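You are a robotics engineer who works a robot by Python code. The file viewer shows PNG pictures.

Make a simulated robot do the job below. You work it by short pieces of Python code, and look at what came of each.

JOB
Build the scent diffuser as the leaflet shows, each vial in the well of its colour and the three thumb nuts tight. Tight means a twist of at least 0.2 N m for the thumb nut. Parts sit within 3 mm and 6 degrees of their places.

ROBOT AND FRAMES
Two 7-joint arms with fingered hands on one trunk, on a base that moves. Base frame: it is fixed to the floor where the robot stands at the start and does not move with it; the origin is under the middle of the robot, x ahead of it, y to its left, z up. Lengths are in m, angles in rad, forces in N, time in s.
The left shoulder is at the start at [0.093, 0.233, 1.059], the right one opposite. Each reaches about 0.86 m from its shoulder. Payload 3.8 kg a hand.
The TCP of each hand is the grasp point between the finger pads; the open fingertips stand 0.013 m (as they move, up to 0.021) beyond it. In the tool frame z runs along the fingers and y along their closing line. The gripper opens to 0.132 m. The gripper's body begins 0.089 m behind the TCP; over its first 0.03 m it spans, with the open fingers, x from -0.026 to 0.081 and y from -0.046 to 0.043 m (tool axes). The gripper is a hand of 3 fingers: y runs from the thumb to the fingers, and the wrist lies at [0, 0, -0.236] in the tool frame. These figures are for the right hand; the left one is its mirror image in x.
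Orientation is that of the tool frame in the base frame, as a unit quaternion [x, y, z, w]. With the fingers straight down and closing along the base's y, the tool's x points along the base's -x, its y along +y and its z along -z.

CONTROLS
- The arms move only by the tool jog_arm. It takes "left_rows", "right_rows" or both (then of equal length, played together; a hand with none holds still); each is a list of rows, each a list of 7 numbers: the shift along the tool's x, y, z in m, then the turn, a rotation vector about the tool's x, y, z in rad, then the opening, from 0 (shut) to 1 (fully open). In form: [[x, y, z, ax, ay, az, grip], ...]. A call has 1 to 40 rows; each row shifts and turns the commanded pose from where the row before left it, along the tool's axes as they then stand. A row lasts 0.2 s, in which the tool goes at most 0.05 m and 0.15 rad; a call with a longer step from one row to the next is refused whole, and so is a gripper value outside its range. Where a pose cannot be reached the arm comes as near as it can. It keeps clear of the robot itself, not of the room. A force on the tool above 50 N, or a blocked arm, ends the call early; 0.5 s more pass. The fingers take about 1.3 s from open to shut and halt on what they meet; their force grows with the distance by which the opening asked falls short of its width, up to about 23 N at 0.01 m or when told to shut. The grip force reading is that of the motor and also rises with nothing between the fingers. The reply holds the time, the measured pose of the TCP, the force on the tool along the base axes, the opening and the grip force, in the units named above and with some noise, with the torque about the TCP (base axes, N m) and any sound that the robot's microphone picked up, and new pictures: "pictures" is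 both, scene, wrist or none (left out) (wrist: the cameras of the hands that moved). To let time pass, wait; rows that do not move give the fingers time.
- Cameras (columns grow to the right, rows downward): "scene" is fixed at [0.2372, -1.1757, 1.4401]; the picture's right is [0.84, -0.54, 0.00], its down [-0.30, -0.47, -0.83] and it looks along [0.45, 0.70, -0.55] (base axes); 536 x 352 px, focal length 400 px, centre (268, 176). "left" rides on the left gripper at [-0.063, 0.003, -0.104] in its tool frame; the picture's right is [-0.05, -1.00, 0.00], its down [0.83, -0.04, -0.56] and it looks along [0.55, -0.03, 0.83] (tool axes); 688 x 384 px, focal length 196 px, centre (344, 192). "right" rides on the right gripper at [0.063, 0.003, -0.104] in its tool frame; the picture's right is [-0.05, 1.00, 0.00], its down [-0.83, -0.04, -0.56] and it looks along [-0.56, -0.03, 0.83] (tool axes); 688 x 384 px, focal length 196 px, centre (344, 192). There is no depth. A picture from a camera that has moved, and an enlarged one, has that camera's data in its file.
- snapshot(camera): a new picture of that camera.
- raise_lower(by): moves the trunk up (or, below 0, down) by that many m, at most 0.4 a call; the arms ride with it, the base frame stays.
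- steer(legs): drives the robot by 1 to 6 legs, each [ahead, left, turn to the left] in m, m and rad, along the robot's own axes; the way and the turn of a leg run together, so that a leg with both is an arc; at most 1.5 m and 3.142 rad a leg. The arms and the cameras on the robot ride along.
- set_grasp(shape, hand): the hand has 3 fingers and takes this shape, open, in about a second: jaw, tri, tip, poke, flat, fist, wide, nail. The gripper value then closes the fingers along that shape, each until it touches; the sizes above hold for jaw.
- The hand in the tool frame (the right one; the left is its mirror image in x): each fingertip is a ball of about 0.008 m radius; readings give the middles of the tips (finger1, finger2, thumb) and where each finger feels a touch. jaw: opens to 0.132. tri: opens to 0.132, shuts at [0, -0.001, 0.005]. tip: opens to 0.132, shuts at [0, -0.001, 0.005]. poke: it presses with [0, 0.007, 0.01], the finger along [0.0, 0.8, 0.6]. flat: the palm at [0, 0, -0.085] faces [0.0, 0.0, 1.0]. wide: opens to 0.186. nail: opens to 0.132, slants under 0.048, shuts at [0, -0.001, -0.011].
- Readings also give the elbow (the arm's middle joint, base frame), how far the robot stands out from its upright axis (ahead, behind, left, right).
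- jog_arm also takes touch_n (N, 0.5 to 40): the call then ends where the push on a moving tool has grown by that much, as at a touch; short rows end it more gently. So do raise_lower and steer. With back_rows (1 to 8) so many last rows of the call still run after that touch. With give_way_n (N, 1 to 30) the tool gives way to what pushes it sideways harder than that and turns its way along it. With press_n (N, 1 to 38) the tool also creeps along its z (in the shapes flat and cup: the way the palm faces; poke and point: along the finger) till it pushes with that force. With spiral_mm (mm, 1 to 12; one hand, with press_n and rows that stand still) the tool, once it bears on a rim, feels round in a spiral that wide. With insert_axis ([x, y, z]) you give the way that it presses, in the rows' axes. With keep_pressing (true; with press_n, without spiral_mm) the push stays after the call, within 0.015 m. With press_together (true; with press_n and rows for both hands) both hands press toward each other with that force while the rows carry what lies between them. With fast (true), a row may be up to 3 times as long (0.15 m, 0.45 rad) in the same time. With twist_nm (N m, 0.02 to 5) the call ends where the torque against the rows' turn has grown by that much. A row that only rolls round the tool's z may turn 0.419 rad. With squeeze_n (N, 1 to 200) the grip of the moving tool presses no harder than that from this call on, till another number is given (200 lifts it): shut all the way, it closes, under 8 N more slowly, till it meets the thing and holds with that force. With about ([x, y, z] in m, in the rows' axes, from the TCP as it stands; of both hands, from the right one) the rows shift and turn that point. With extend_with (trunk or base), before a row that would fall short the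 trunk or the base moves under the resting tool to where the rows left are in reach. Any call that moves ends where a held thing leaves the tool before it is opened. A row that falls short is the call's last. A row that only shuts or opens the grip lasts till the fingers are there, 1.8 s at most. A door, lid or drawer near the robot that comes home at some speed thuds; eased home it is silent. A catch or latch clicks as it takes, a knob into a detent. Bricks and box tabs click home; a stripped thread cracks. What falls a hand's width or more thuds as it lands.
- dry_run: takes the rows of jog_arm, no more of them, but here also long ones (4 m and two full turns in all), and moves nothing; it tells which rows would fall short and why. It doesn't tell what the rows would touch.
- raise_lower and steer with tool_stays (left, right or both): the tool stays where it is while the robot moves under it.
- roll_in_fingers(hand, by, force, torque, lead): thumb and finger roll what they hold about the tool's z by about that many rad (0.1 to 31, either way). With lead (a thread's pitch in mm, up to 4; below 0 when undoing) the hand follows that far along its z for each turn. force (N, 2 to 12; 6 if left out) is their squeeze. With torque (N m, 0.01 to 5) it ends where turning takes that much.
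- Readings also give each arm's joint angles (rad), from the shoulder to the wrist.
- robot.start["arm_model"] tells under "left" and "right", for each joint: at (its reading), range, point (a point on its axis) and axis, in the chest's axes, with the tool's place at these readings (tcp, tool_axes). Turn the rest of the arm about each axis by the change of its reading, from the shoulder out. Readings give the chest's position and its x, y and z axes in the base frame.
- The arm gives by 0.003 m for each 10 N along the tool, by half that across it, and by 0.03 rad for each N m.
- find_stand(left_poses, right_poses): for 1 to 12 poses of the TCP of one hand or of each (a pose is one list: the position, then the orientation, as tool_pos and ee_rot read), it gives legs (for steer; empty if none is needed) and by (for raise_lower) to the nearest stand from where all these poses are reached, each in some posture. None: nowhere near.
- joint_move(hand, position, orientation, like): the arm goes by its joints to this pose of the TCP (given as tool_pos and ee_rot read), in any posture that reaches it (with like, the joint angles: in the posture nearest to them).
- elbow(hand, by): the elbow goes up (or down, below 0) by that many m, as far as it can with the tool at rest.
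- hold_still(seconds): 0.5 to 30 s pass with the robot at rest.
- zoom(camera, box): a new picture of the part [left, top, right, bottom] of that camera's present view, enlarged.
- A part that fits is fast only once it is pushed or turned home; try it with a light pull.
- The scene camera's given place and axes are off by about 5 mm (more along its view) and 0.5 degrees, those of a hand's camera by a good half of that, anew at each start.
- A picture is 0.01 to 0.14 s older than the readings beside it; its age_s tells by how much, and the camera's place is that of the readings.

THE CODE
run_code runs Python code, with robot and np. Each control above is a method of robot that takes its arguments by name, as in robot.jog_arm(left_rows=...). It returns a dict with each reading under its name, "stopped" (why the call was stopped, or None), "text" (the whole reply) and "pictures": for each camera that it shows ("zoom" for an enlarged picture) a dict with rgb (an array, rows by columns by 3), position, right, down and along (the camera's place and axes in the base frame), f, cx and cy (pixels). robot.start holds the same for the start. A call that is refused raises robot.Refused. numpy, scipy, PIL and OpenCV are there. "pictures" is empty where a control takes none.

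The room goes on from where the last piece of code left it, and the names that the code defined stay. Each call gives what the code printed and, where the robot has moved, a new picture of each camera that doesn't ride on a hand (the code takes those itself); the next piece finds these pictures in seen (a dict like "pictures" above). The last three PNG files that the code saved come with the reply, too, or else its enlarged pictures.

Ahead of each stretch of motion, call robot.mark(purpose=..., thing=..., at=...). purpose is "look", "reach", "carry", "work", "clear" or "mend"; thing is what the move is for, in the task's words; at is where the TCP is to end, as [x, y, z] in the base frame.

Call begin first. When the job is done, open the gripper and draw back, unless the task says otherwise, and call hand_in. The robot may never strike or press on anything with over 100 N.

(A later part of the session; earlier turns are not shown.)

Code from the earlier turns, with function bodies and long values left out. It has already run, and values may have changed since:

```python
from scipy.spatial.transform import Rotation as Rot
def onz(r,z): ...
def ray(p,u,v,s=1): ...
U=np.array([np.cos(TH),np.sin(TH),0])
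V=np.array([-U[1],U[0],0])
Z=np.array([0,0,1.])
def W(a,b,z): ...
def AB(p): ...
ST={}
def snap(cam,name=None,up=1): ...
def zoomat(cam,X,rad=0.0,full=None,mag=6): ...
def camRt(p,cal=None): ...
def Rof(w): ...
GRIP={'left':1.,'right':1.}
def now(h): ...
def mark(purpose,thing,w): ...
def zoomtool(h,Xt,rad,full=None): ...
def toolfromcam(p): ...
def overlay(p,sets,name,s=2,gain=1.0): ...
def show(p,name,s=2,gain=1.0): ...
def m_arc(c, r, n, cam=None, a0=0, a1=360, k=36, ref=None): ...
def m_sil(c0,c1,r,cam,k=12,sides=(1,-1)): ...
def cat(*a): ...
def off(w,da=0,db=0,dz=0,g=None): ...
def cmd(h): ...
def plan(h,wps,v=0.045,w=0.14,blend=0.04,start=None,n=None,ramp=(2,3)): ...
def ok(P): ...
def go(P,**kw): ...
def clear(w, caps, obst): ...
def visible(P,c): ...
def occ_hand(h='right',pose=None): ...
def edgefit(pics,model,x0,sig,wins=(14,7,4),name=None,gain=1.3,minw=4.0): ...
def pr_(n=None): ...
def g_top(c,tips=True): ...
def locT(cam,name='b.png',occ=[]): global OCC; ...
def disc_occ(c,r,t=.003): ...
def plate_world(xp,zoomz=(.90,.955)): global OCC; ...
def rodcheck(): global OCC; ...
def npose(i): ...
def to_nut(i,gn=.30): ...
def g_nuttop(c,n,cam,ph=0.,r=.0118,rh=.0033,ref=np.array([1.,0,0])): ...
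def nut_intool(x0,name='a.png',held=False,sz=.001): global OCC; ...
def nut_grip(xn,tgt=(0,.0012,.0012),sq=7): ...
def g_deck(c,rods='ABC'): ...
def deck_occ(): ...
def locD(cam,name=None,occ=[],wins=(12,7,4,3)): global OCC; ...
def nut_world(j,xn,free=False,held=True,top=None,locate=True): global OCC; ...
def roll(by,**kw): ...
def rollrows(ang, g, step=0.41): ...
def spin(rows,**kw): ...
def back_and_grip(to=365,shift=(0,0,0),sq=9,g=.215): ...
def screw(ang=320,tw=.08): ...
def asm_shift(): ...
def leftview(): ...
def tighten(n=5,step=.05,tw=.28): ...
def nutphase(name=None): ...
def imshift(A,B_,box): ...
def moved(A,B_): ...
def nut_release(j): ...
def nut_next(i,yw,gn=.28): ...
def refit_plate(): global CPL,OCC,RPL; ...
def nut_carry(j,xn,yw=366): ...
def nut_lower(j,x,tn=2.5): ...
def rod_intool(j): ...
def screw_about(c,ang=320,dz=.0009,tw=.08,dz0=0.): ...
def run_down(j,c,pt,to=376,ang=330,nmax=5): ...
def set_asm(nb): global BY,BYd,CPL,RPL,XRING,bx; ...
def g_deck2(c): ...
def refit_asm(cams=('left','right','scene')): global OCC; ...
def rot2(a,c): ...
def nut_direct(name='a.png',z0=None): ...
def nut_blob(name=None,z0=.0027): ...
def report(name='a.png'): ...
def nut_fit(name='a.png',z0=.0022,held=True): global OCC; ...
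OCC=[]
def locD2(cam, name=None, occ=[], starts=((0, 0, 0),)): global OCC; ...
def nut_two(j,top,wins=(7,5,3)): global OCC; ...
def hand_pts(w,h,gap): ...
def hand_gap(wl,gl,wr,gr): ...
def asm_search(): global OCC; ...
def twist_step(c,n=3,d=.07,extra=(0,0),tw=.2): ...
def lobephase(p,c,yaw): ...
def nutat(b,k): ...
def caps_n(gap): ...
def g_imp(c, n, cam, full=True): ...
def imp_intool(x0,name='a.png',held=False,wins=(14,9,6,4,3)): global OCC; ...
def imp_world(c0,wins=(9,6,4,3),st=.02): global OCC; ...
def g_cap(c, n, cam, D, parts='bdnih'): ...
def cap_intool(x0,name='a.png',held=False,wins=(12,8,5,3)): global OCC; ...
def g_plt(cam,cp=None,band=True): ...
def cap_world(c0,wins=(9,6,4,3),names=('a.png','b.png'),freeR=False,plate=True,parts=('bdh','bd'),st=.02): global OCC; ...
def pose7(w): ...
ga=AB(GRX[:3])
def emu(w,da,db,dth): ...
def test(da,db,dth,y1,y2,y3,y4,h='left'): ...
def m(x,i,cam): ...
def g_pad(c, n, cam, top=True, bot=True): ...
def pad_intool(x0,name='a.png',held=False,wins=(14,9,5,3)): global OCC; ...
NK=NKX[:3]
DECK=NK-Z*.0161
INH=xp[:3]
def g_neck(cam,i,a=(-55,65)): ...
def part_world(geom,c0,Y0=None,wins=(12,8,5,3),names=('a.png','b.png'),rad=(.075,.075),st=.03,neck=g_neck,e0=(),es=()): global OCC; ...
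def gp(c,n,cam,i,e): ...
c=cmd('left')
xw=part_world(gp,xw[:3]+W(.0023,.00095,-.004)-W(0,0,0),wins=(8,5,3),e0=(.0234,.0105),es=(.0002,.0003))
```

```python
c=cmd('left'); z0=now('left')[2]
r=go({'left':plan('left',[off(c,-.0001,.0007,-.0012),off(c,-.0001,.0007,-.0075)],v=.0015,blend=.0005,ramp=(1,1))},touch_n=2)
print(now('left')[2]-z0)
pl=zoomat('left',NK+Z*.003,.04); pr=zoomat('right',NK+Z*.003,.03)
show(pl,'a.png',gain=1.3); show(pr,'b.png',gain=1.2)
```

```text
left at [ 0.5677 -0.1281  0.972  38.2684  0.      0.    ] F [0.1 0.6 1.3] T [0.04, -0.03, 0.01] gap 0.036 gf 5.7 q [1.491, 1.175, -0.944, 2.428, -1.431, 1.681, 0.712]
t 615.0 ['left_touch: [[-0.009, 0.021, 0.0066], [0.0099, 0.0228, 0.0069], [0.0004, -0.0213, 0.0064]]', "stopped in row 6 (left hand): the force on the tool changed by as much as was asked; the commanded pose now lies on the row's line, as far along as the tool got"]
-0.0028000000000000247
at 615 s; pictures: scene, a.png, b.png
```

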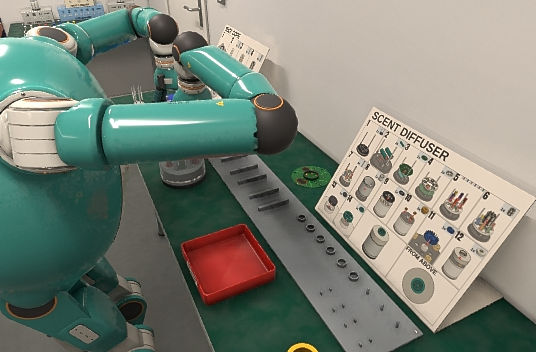

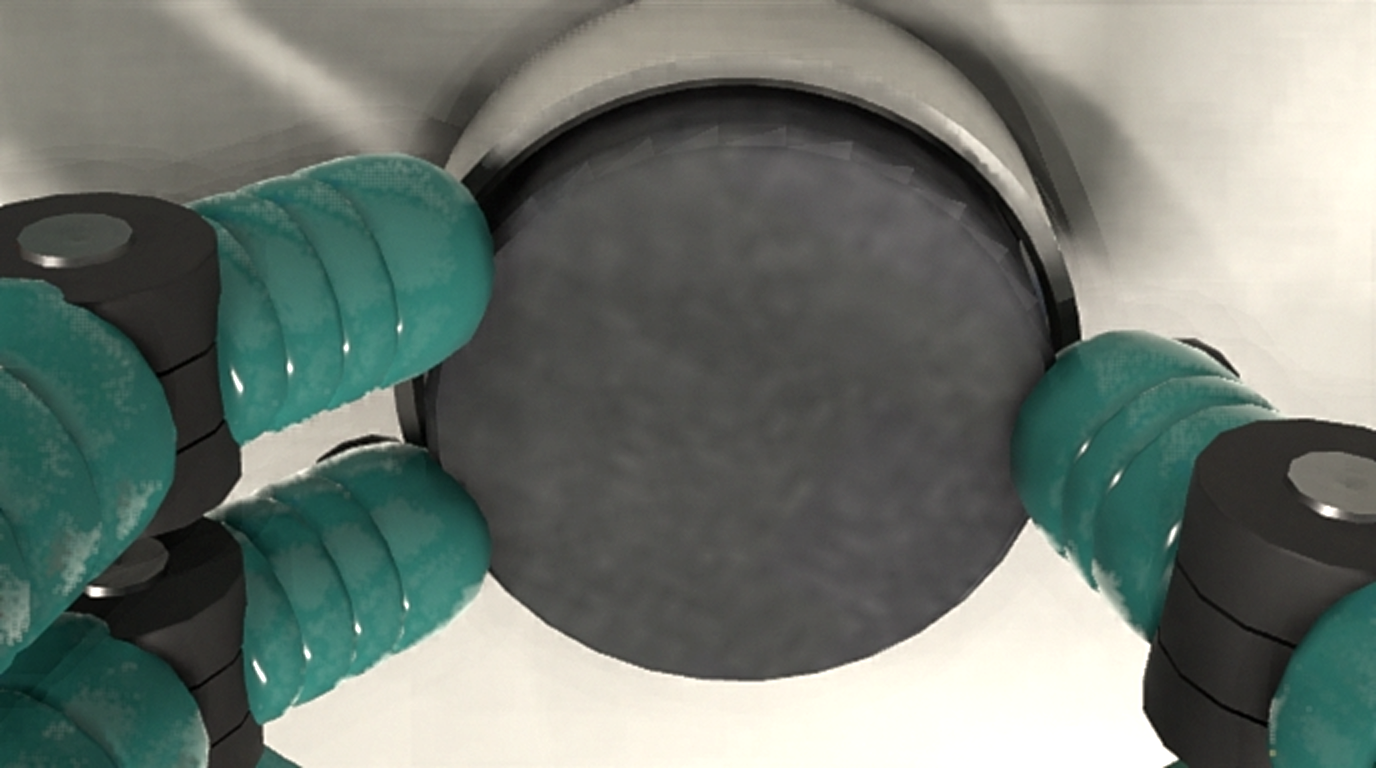

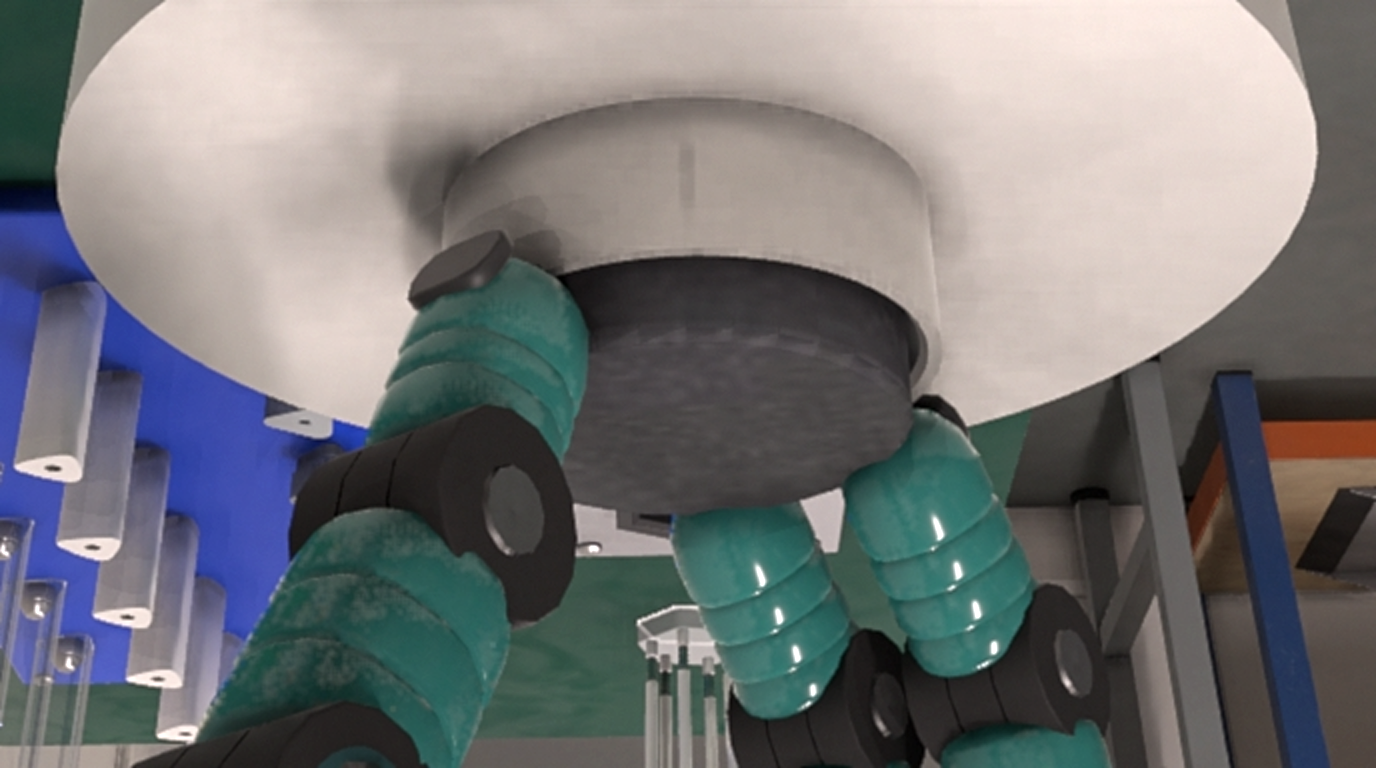

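```python
def gp2(c,n,cam,i,e):
    G=[m_arc(c-n*(.0007 if i==0 else 0),.0234-(0 if i==0 else .0005),n,cam,110,250,k=50)]
    if i==1: G+=[m_sil(c-n*.002,c-n*.006,.0234,cam,k=8),m_arc(c-n*.0005,.0231,n,cam,-50,70,k=30)]
    return cat(*G)
x4=part_world(gp2,NK+Z*.008,Y0=None,wins=(6,4,3),st=.01,names=(None,None))
c=cmd('left')
mark('clear','filter pad',off(c,0,0,.012))
P=np.array([np.r_[c[:6],0],off(c,0,0,.0003,g=.40),off(c,0,0,.0006,g=.43)])
r=go({'left':P},squeeze_n=200)
pl=zoomat('left',NK,.04); pr=zoomat('right',NK,.03)
show(pl,'a.png',gain=1.3); show(pr,'b.png',gain=1.2)
```

```text
top - neck top [0.38 0.05 7.69] tilt [0.35 0.46] [0.16 0.17 0.1  6.68 4.1 ] (0.76, 0.27, [138, 177]) views [-0.5  2.8 -0.7  3.5 -0.1 -0.1 -0.   0.1 -1.4  0.1 -1.7 -1.9] dims []
left at [ 0.5677 -0.1268  0.9719 38.2684  0.      0.    ] F [ 0.3  0.8 -0.1] T [0.03, 0.0, -0.01] gap 0.0548 gf 0.1 q [1.492, 1.176, -0.941, 2.428, -1.428, 1.681, 0.712]
t 616.6 []
at 617 s; pictures: scene, a.png, b.png
```

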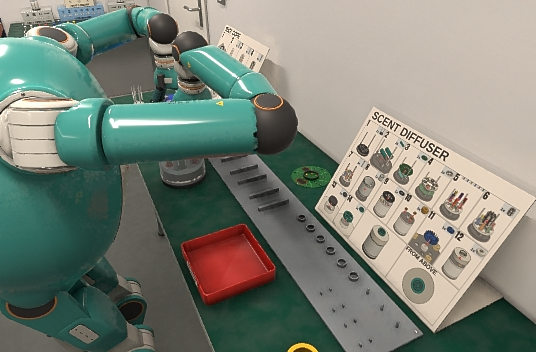

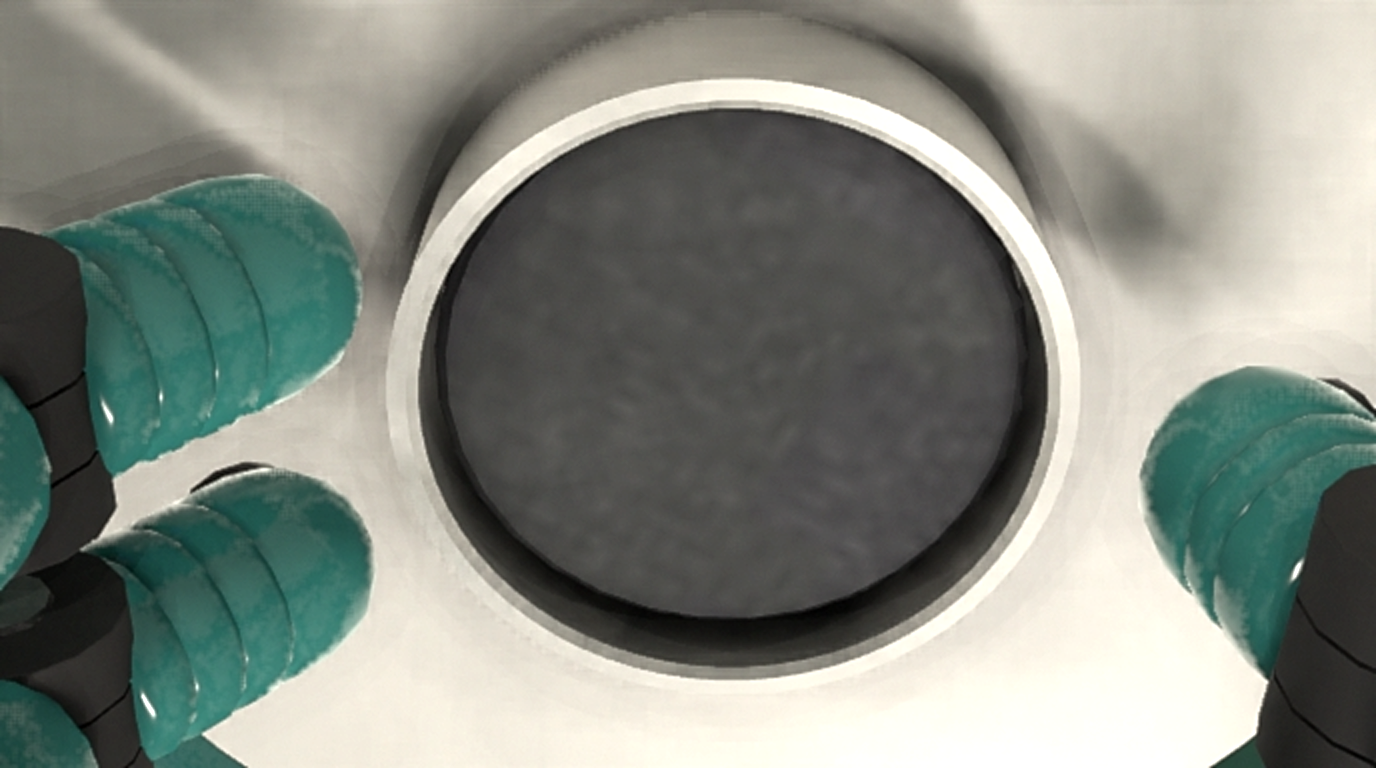

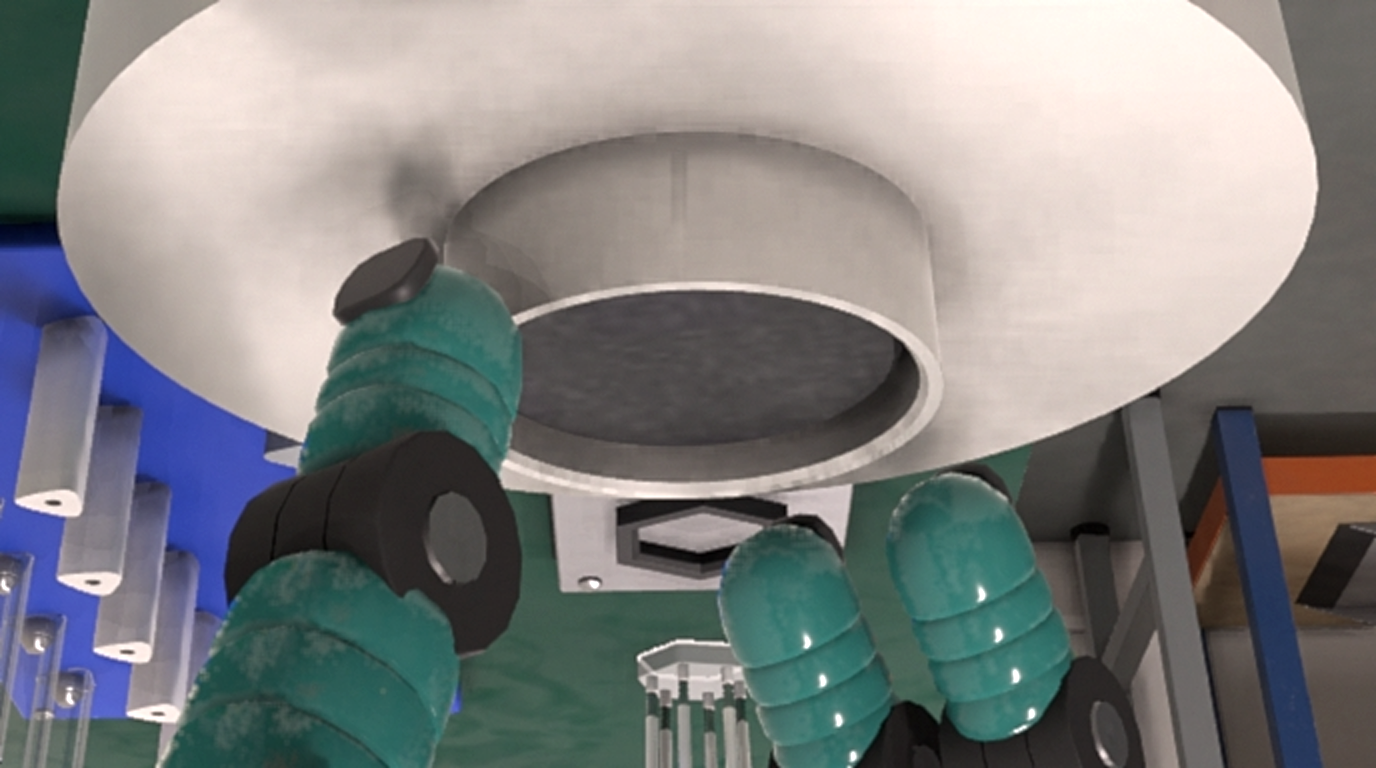

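```python
def g_neck2(cam,i):
    G=[m_arc(DECK,.0682,Z,cam,-145 if i else 0,145 if i else 360,k=120),m_arc(DECK,.0262,Z,cam,-55,55,k=20),m_arc(NK-Z*.0007,.024,Z,cam,110,250,k=30),m_arc(NK,.0262,Z,cam,-60,60,k=30)]
    return cat(*G)
def gp3(c,n,cam,i,e): return cat(m_arc(c-n*.0002,.0231,n,cam,105,255,k=60))
x5=part_world(gp3,NK-Z*.0052,wins=(6,4,3,2),st=.03,neck=g_neck2)
```

```text
top - neck top [ 0.6   0.55 -4.53] tilt [ 0.05 -0.64] [ 0.34  0.37  0.25 10.06 18.72] (0.72, 0.28, [198, 203]) views [-0.1  1.9  0.   2.4  0.2  0.1 -0.   0.1 -1.4  0.6 -1.5 -1.6] dims []
at 617 s; pictures: a.png, b.png
```

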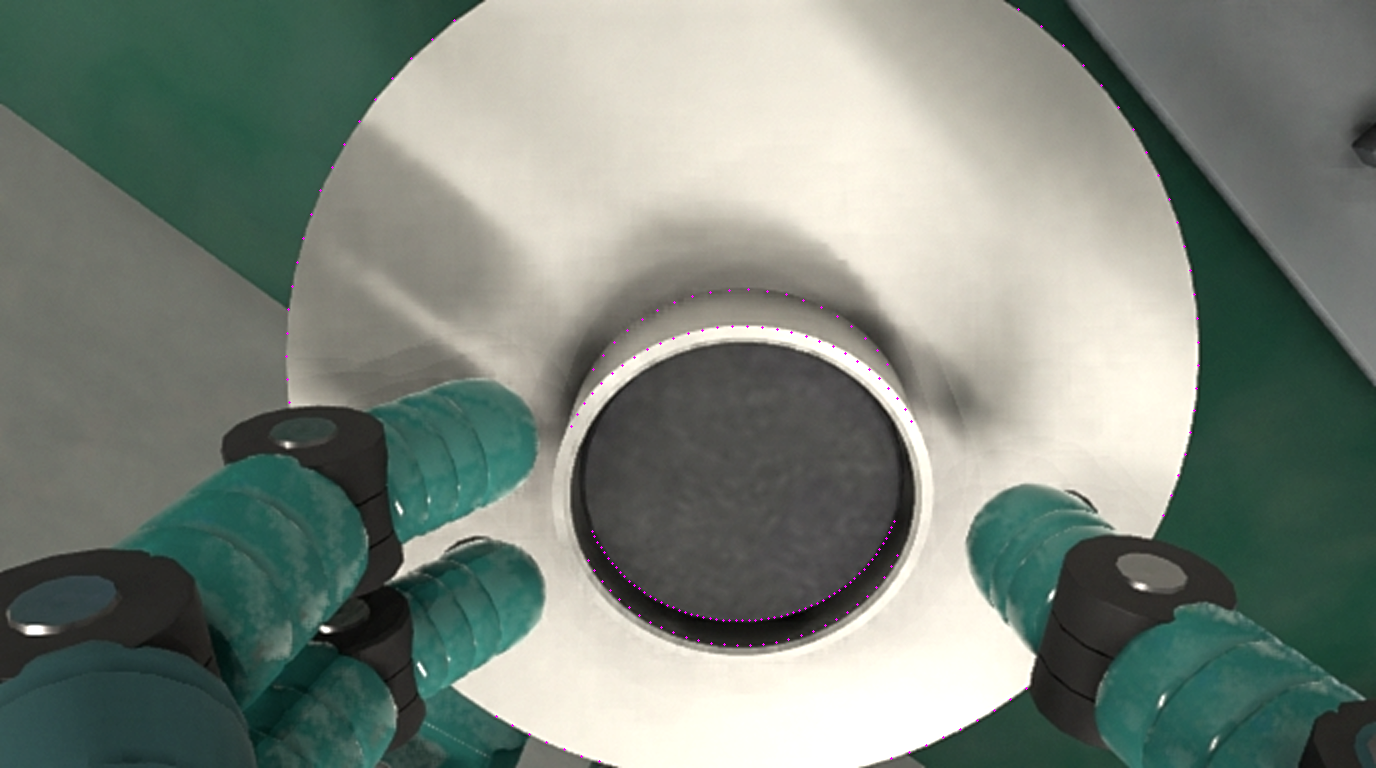

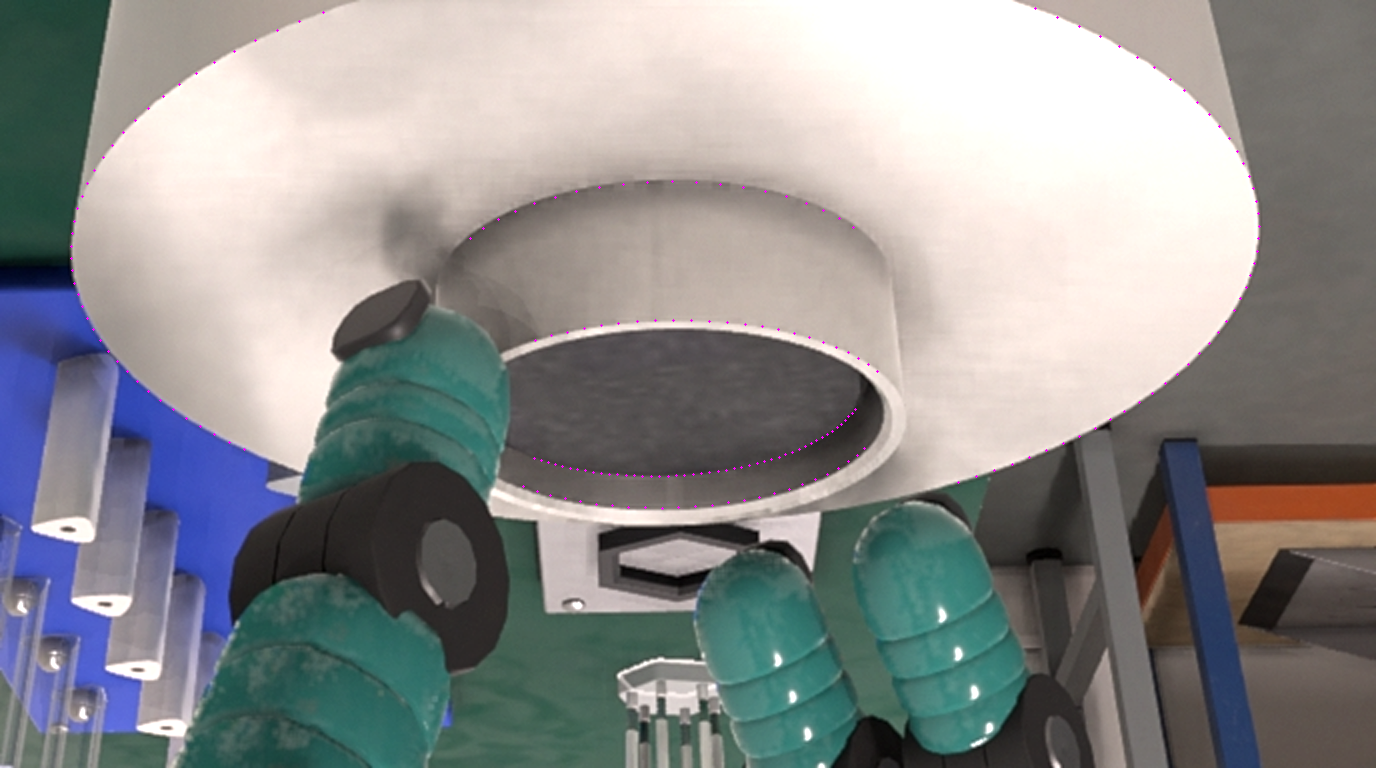

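```python
c=cmd('left'); R=Rof(c); T=np.array(ST['left_fingertips']); print(T)
yf=(T[0,1]+T[1,1])/2
# the neck's middle is at tool (-0.0006,0.0014) now; bring the two fingertips just short of it
d=AB(W(*c[:3])+R@[-.0006,.0014-yf-.003,0])-c[:3]
w1=off(c,0,0,.009); w2=off(c,d[0],d[1],.009); w3=off(c,d[0],d[1],-.008)
print(hand_gap(w3,.056,cmd('right'),.132))
mark('work','filter pad',off(w3,0,0,.005))
r=go({'left':plan('left',[off(c,d[0]*.05,d[1]*.05,.008),off(c,d[0]*.5,d[1]*.5,.012),off(c,d[0],d[1],.008),off(c,d[0],d[1],.004)],v=.014,blend=.004,ramp=(1,2))})
pl=zoomat('left',NK,.04); pr=zoomat('right',NK,.03)
show(pl,'a.png',gain=1.3); show(pr,'b.png',gain=1.2)
```

```text
[[-0.0123  0.0362  0.0061]
 [ 0.0123  0.0362  0.005 ]
 [-0.0003 -0.0365  0.0051]]
0.06035187795086008
left at [ 0.5909 -0.1566  0.9761 38.2684 -0.11   -0.0318] F [0.8 0.1 0.6] T [0.02, 0.02, -0.02] gap 0.0548 gf 0.1 q [1.541, 1.059, -0.976, 2.313, -1.452, 1.71, 0.716]
t 617.9 []
at 618 s; pictures: scene, a.png, b.png
```

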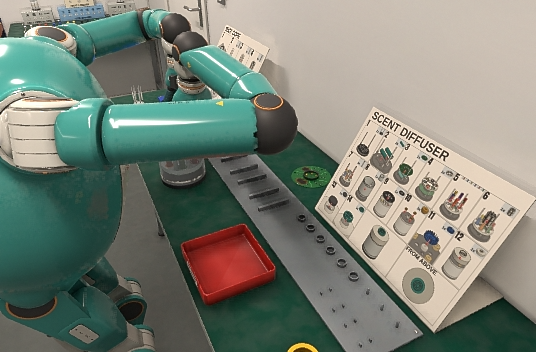

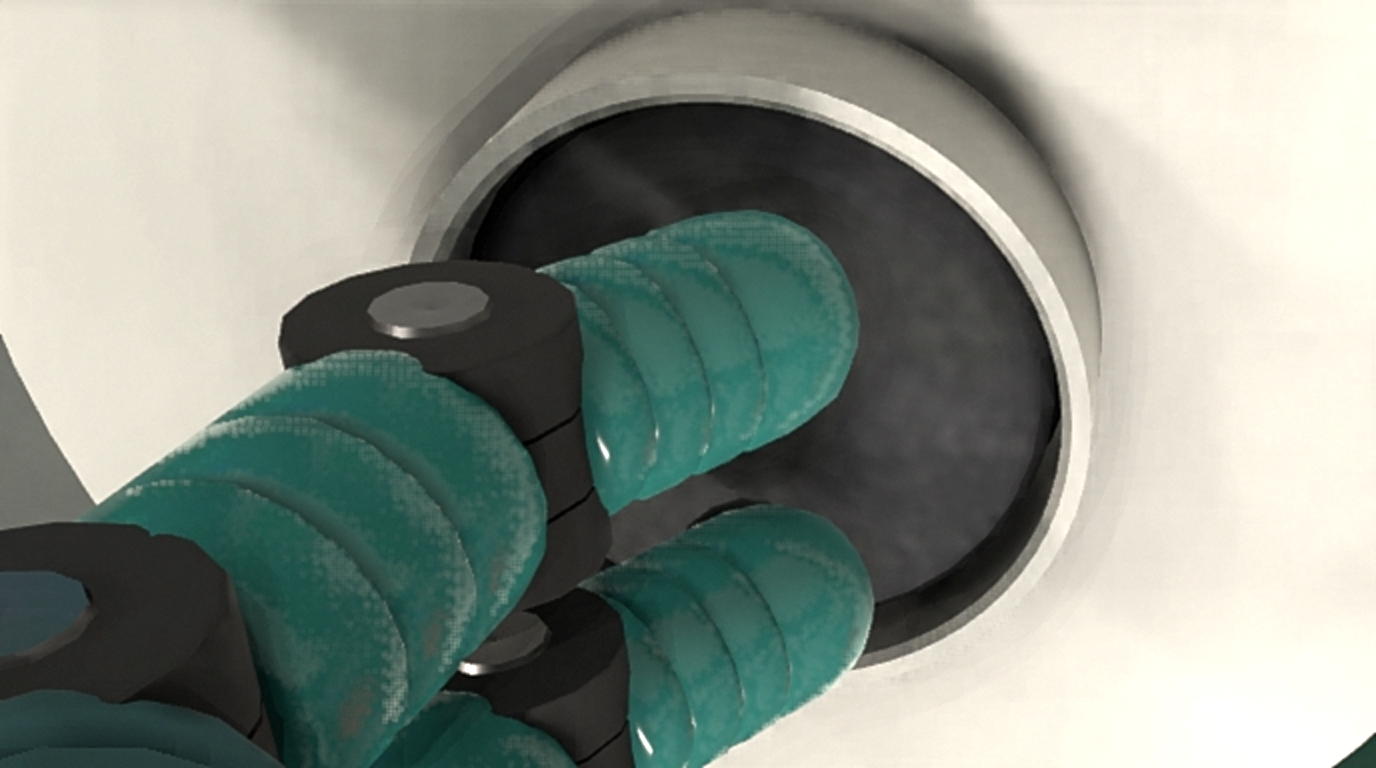

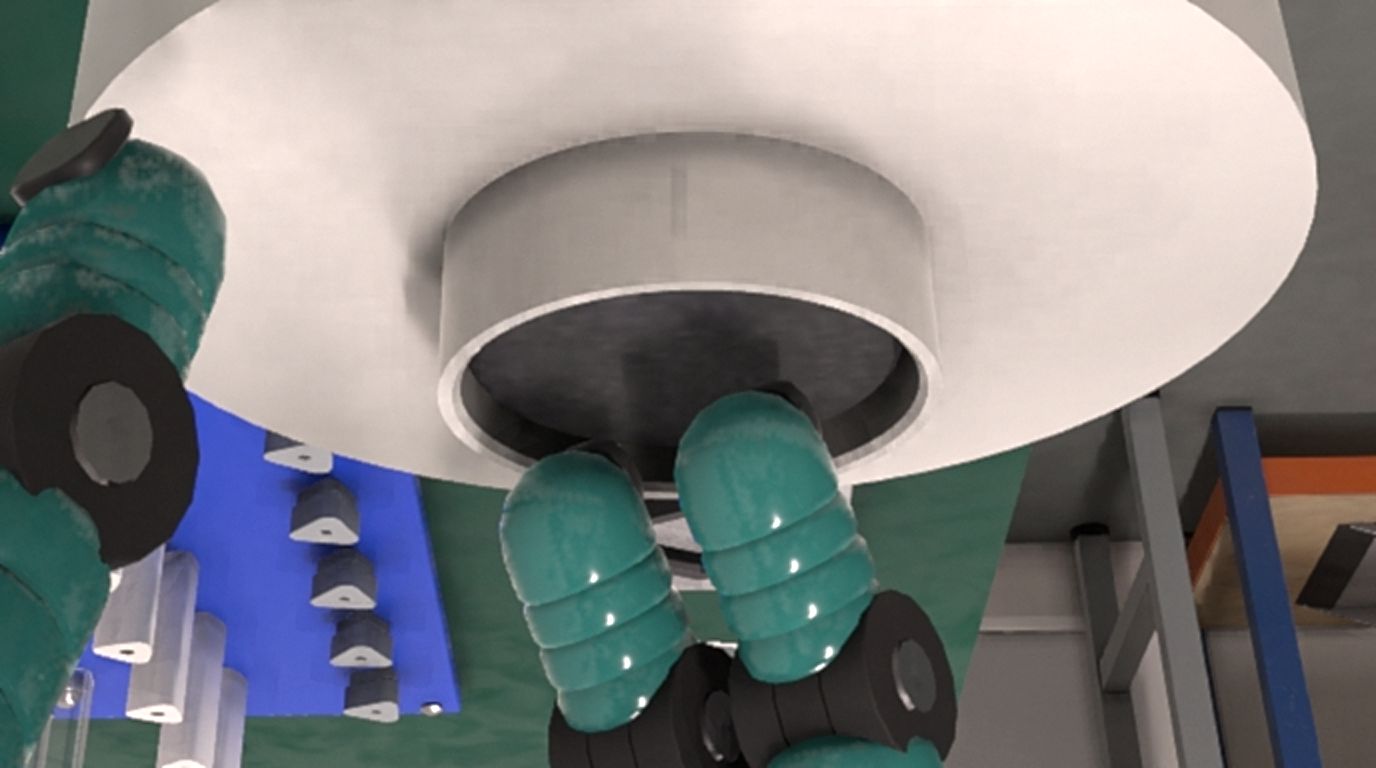

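```python
c=cmd('left'); z0=now('left')[2]
r=go({'left':plan('left',[off(c,0,0,-.011)],v=.003,ramp=(1,1))},touch_n=6)
print('down',now('left')[2]-z0)
pr=zoomat('right',NK,.03); show(pr,'b.png',gain=1.2)
c=cmd('left')
r=go({'left':plan('left',[off(c,0,0,.02)],v=.012,ramp=(1,1))})
show(snap('left'),'a.png')
```

```text
left at [ 0.5905 -0.1561  0.9693 38.2684  0.      0.    ] F [-0.5  0.   0.6] T [0.0, 0.03, -0.03] gap 0.0565 gf 0.1 q [1.527, 1.058, -0.984, 2.316, -1.473, 1.703, 0.714]
t 619.6 ['left_touch: [-, [0.0118, 0.0378, 0.015], -]', "stopped in row 5 (left hand): the force on the tool changed by as much as was asked; the commanded pose now lies on the row's line, as far along as the tool got"]
down -0.006799999999999917
left at [ 0.5906 -0.1572  0.9901 38.2684  0.11    0.0318] F [ 0.4 -0.2  0.1] T [-0.02, -0.03, 0.04] gap 0.0566 gf 0.2 q [1.564, 1.066, -0.953, 2.307, -1.415, 1.726, 0.717]
t 620.6 []
at 621 s; pictures: scene, b.png, a.png
```

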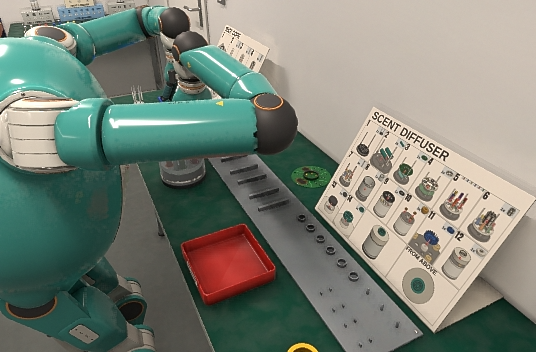

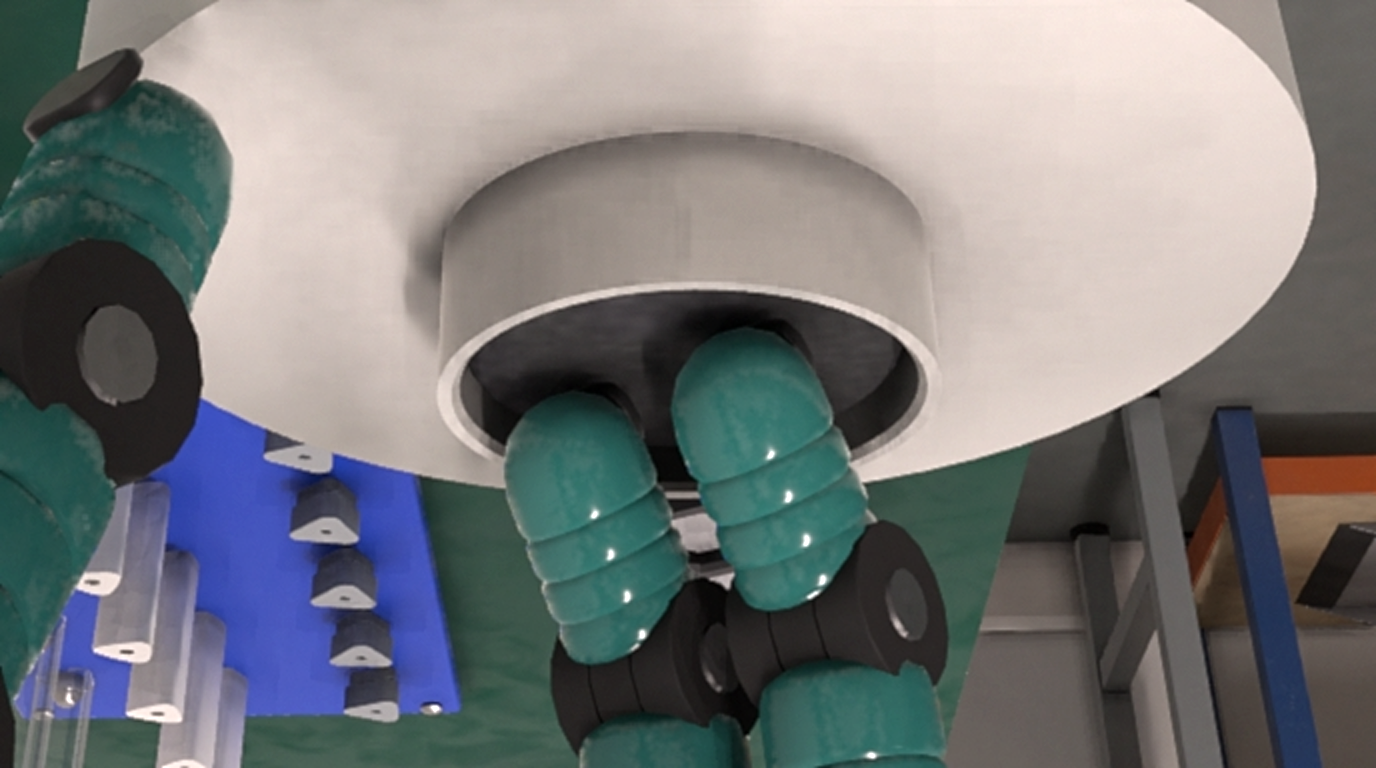

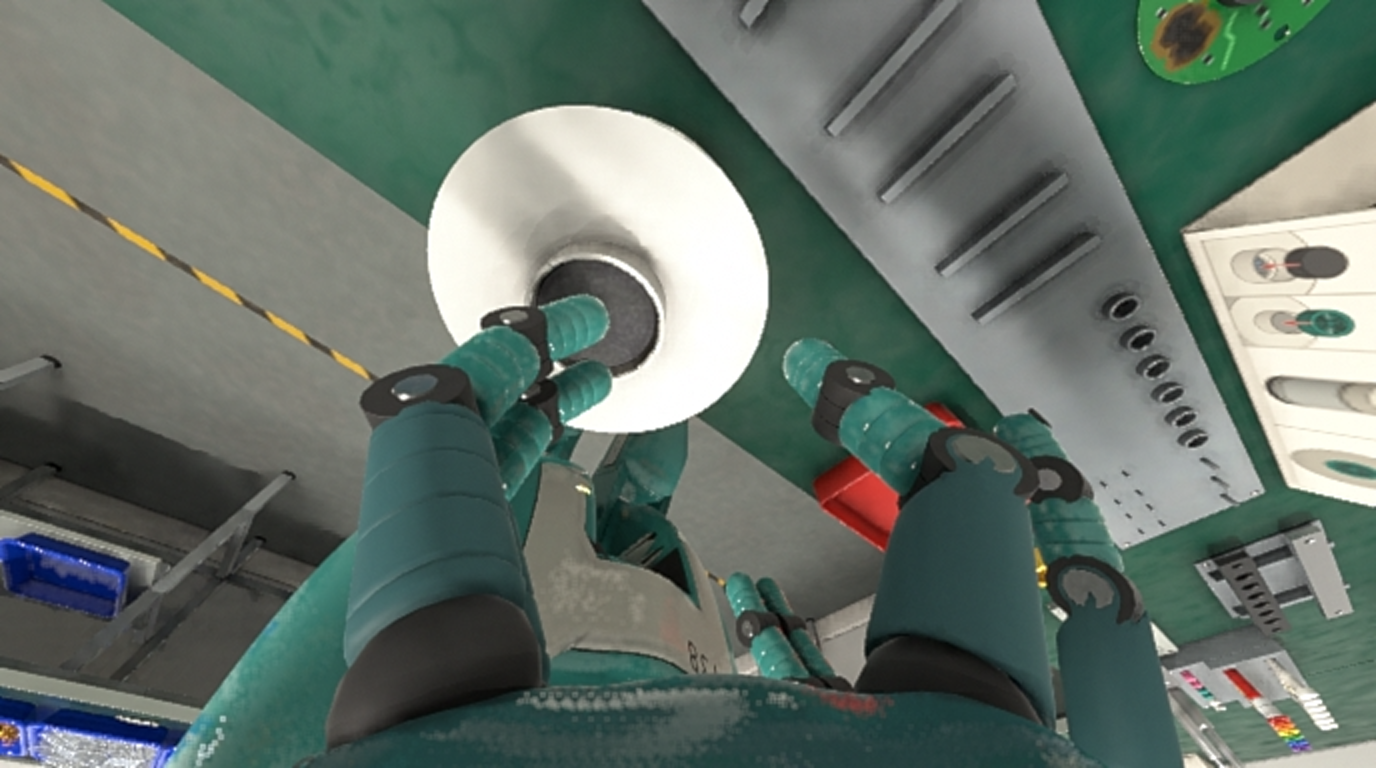

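```python
f=snap('right')
print('rack corners',AB(onz(ray(pr,458,710,2),.79)),AB(onz(ray(pr,420,480,2),.79)),AB(onz(ray(f,540,488,2),.79)))
YG=38
PREG=np.r_[ga[0]+.002,ga[1],.822,YG,0,0]
c=cmd('left')
P=plan('left',[np.r_[.585,-.10,.997,YG,0,0,.47],np.r_[.58,.07,.99,YG,0,0,.58],np.r_[PREG[0],PREG[1],.90,YG,0,0,.62],np.r_[PREG,.62]],v=.045,blend=.04)
print(len(P),ok({'left':P}))
nk=AB(NK); obst=[(nk[0],nk[1],.9435,.069),(nk[0],nk[1],.96,.027)]
print([round(clear(w,caps_n(w[6]*.132),obst),3) for w in P])
```

```text
rack corners [0.6396 0.5143 0.79  ] [0.6364 0.3073 0.79  ] [0.7893 0.1498 0.79  ]
13 (True, 'every row is in reach')
[np.float64(0.015), np.float64(0.017), np.float64(0.023), np.float64(0.028), np.float64(0.036), np.float64(0.051), np.float64(0.081), np.float64(0.101), np.float64(0.114), np.float64(0.123), np.float64(0.125), np.float64(0.125), np.float64(0.125)]
at 621 s; pictures: scene
```

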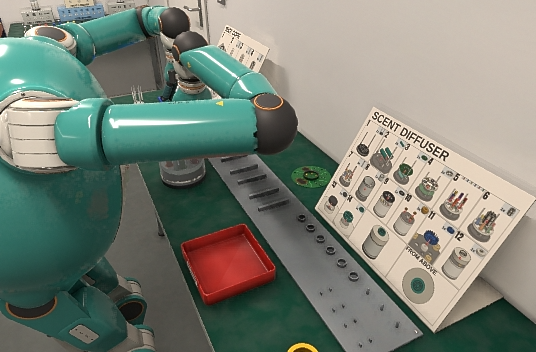

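```python
mark('reach','grille',np.r_[ga[:2],.797])
r=go({'left':P})
GD={'R':.0294,'t':.012,'ri':.0208}
def g_gr(c,n,cam,a=65):
    return cat(m_arc(c,GD['R'],n,cam,k=90),m_arc(c-n*GD['t'],GD['R'],n,cam,-a,a,k=30),m_arc(c,GD['ri'],n,cam,k=50))
def gr_intool(x0,name='a.png',held=False,wins=(14,9,5,3)):
    global OCC
    pr=zoomtool('left',np.array(x0[:3]),.045); cam=camRt(pr)[1]; OCC=occ_hand('left',pose=(np.zeros(3),np.eye(3)))
    def m(x,i,cam):
        n=np.array([x[3],x[4],-1.]); n/=np.linalg.norm(n); return g_gr(x[:3],n,cam)
    x,sd,q=edgefit([pr],m,[*x0[:3],0,0],[.002,.002,.002]+[.05 if held else .004]*2,wins=wins,minw=0.8)
    if name: Pm=m(x,0,cam)[0]; overlay(pr,[Pm[visible(Pm,cam)]],name,gain=1.1)
    OCC=[]; print('grille top in tool',x[:3],np.degrees(x[3:5]).round(2),(sd*1000).round(2),q); return x
xg=gr_intool([0,0,.0285],wins=(20,14,9,5,3))
show(snap('left'),'b.png')
```

```text
left at [ 0.5729  0.1196  0.8203 38.2684  0.      0.    ] F [ 0.5 -0.1  0. ] T [0.02, -0.02, 0.04] gap 0.0803 gf 0.1 q [0.784, 1.822, -1.026, 2.217, -1.681, 1.011, -0.164]
t 623.4 []
grille top in tool [0.0017 0.0024 0.0289] [-0.11 -0.02] [0.06 0.04 0.14 2.96 3.16] (0.95, 0.02, [170])
at 623 s; pictures: scene, a.png, b.png
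```

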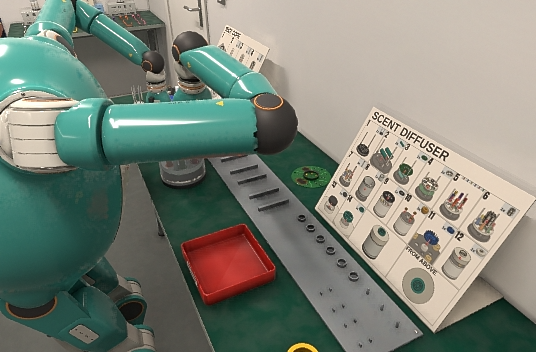

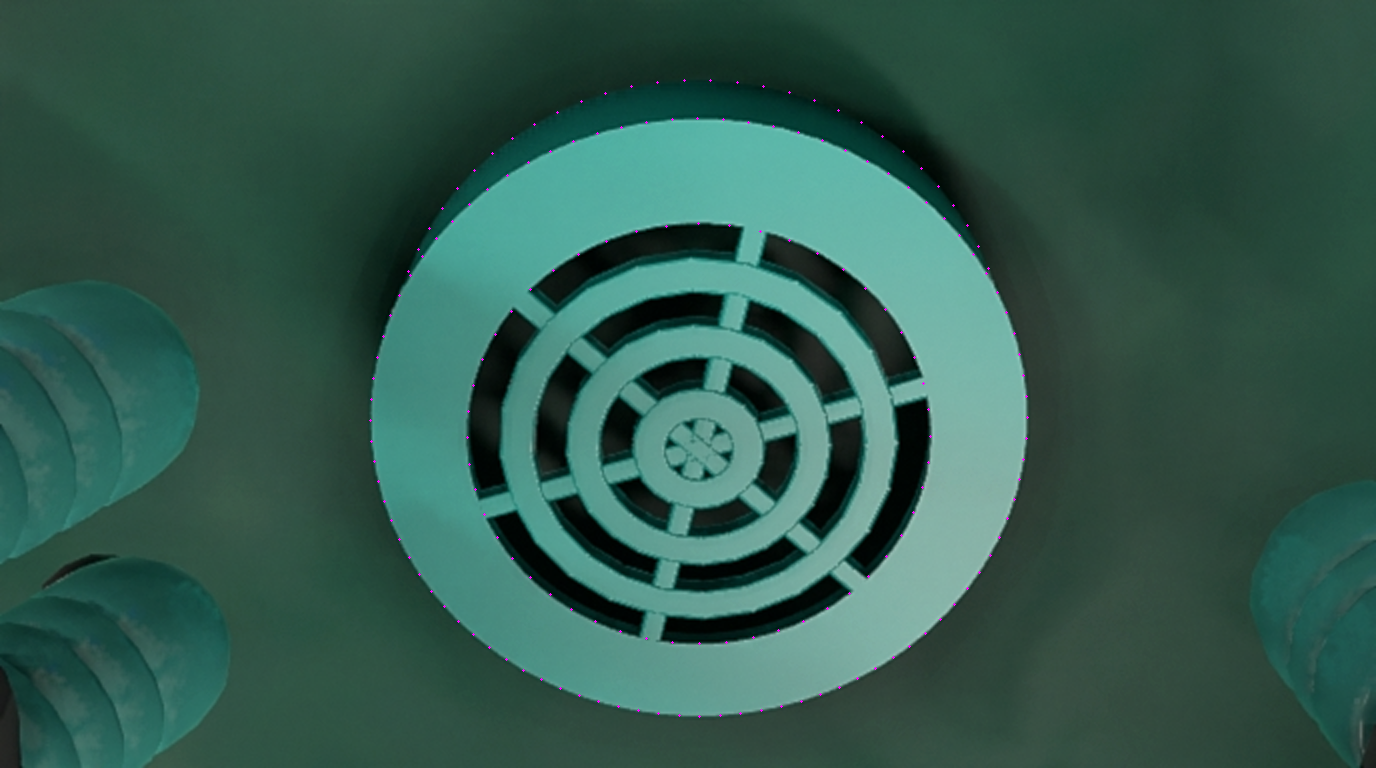

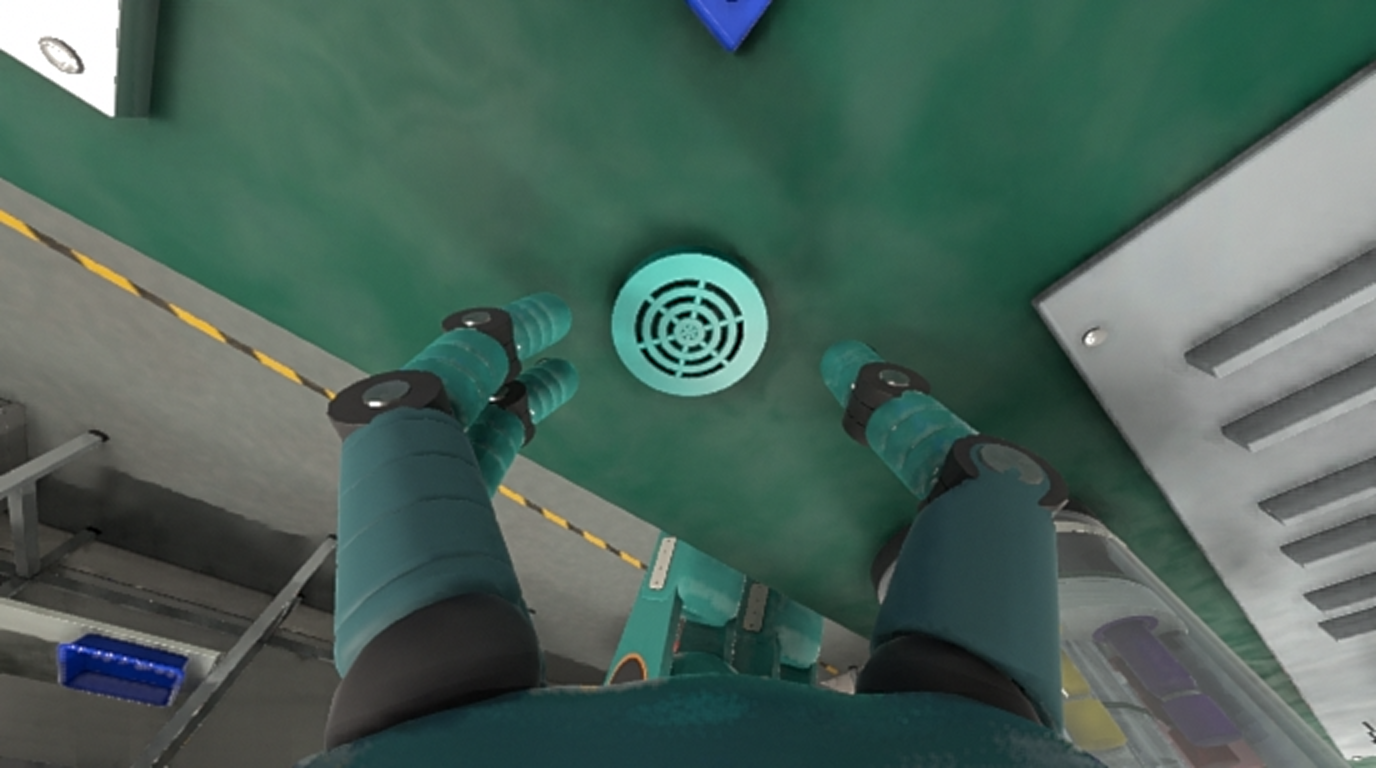

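```python
c=cmd('left'); R=Rof(c)
d=AB(W(*c[:3])+R@[xg[0],xg[1]-.0011,0])-c[:3]
w1=off(c,d[0],d[1],-.010,g=.56); w2=off(c,d[0],d[1],-.0255,g=.53)
r=go({'left':plan('left',[w1,w2],v=.009,blend=.003)},touch_n=2.5)
xg=gr_intool([0,.0011,.0035],wins=(10,7,5,3),name=None)
if abs(xg[0])<.002 and abs(xg[1]-.001)<.002 and xg[2]<.005:
    c=cmd('left'); r=go({'left':np.array([np.r_[c[:6],GRIP['left']],np.r_[c[:6],0]])},squeeze_n=12)
    xg=gr_intool([0,.0011,xg[2]],held=True,wins=(10,7,5,3)); print(ST['left_fingertips'])
```

```text
left at [ 0.5704  0.1188  0.7947 38.2684  0.      0.    ] F [-0.8  0.3 -0.1] T [0.0, -0.03, 0.01] gap 0.0695 gf 0.0 q [0.81, 1.787, -1.11, 2.201, -1.749, 0.969, -0.134]
t 625.0 []
grille top in tool [0.0001 0.0008 0.0028] [-0.13 -0.02] [0.06 0.04 0.12 2.71 2.9 ] (0.96, 0.23, [170])
left at [ 0.5706  0.1187  0.7949 38.2684  0.      0.    ] F [-0.4 -0.5  0.5] T [0.01, 0.03, -0.02] gap 0.0517 gf 11.3 q [0.81, 1.787, -1.108, 2.201, -1.749, 0.969, -0.134]
t 626.4 ['left_mean force: [-0.29, 0.13, 0.12]', 'left_touch: [[-0.0102, 0.0279, 0.0035], [0.0093, 0.0292, 0.0045], [0.0006, -0.0278, 0.0041]]', 'right_mean force: [0.04, -0.1, 0.25]']
grille top in tool [0.0001 0.0007 0.0022] [ 1.37 -0.34] [0.07 0.04 0.15 3.64 4.25] (0.96, 0.13, [156])
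[[-0.0114, 0.0329, 0.0051], [0.0115, 0.034, 0.0045], [0.0001, -0.0352, 0.0041]]
at 626 s; pictures: scene, a.png
```

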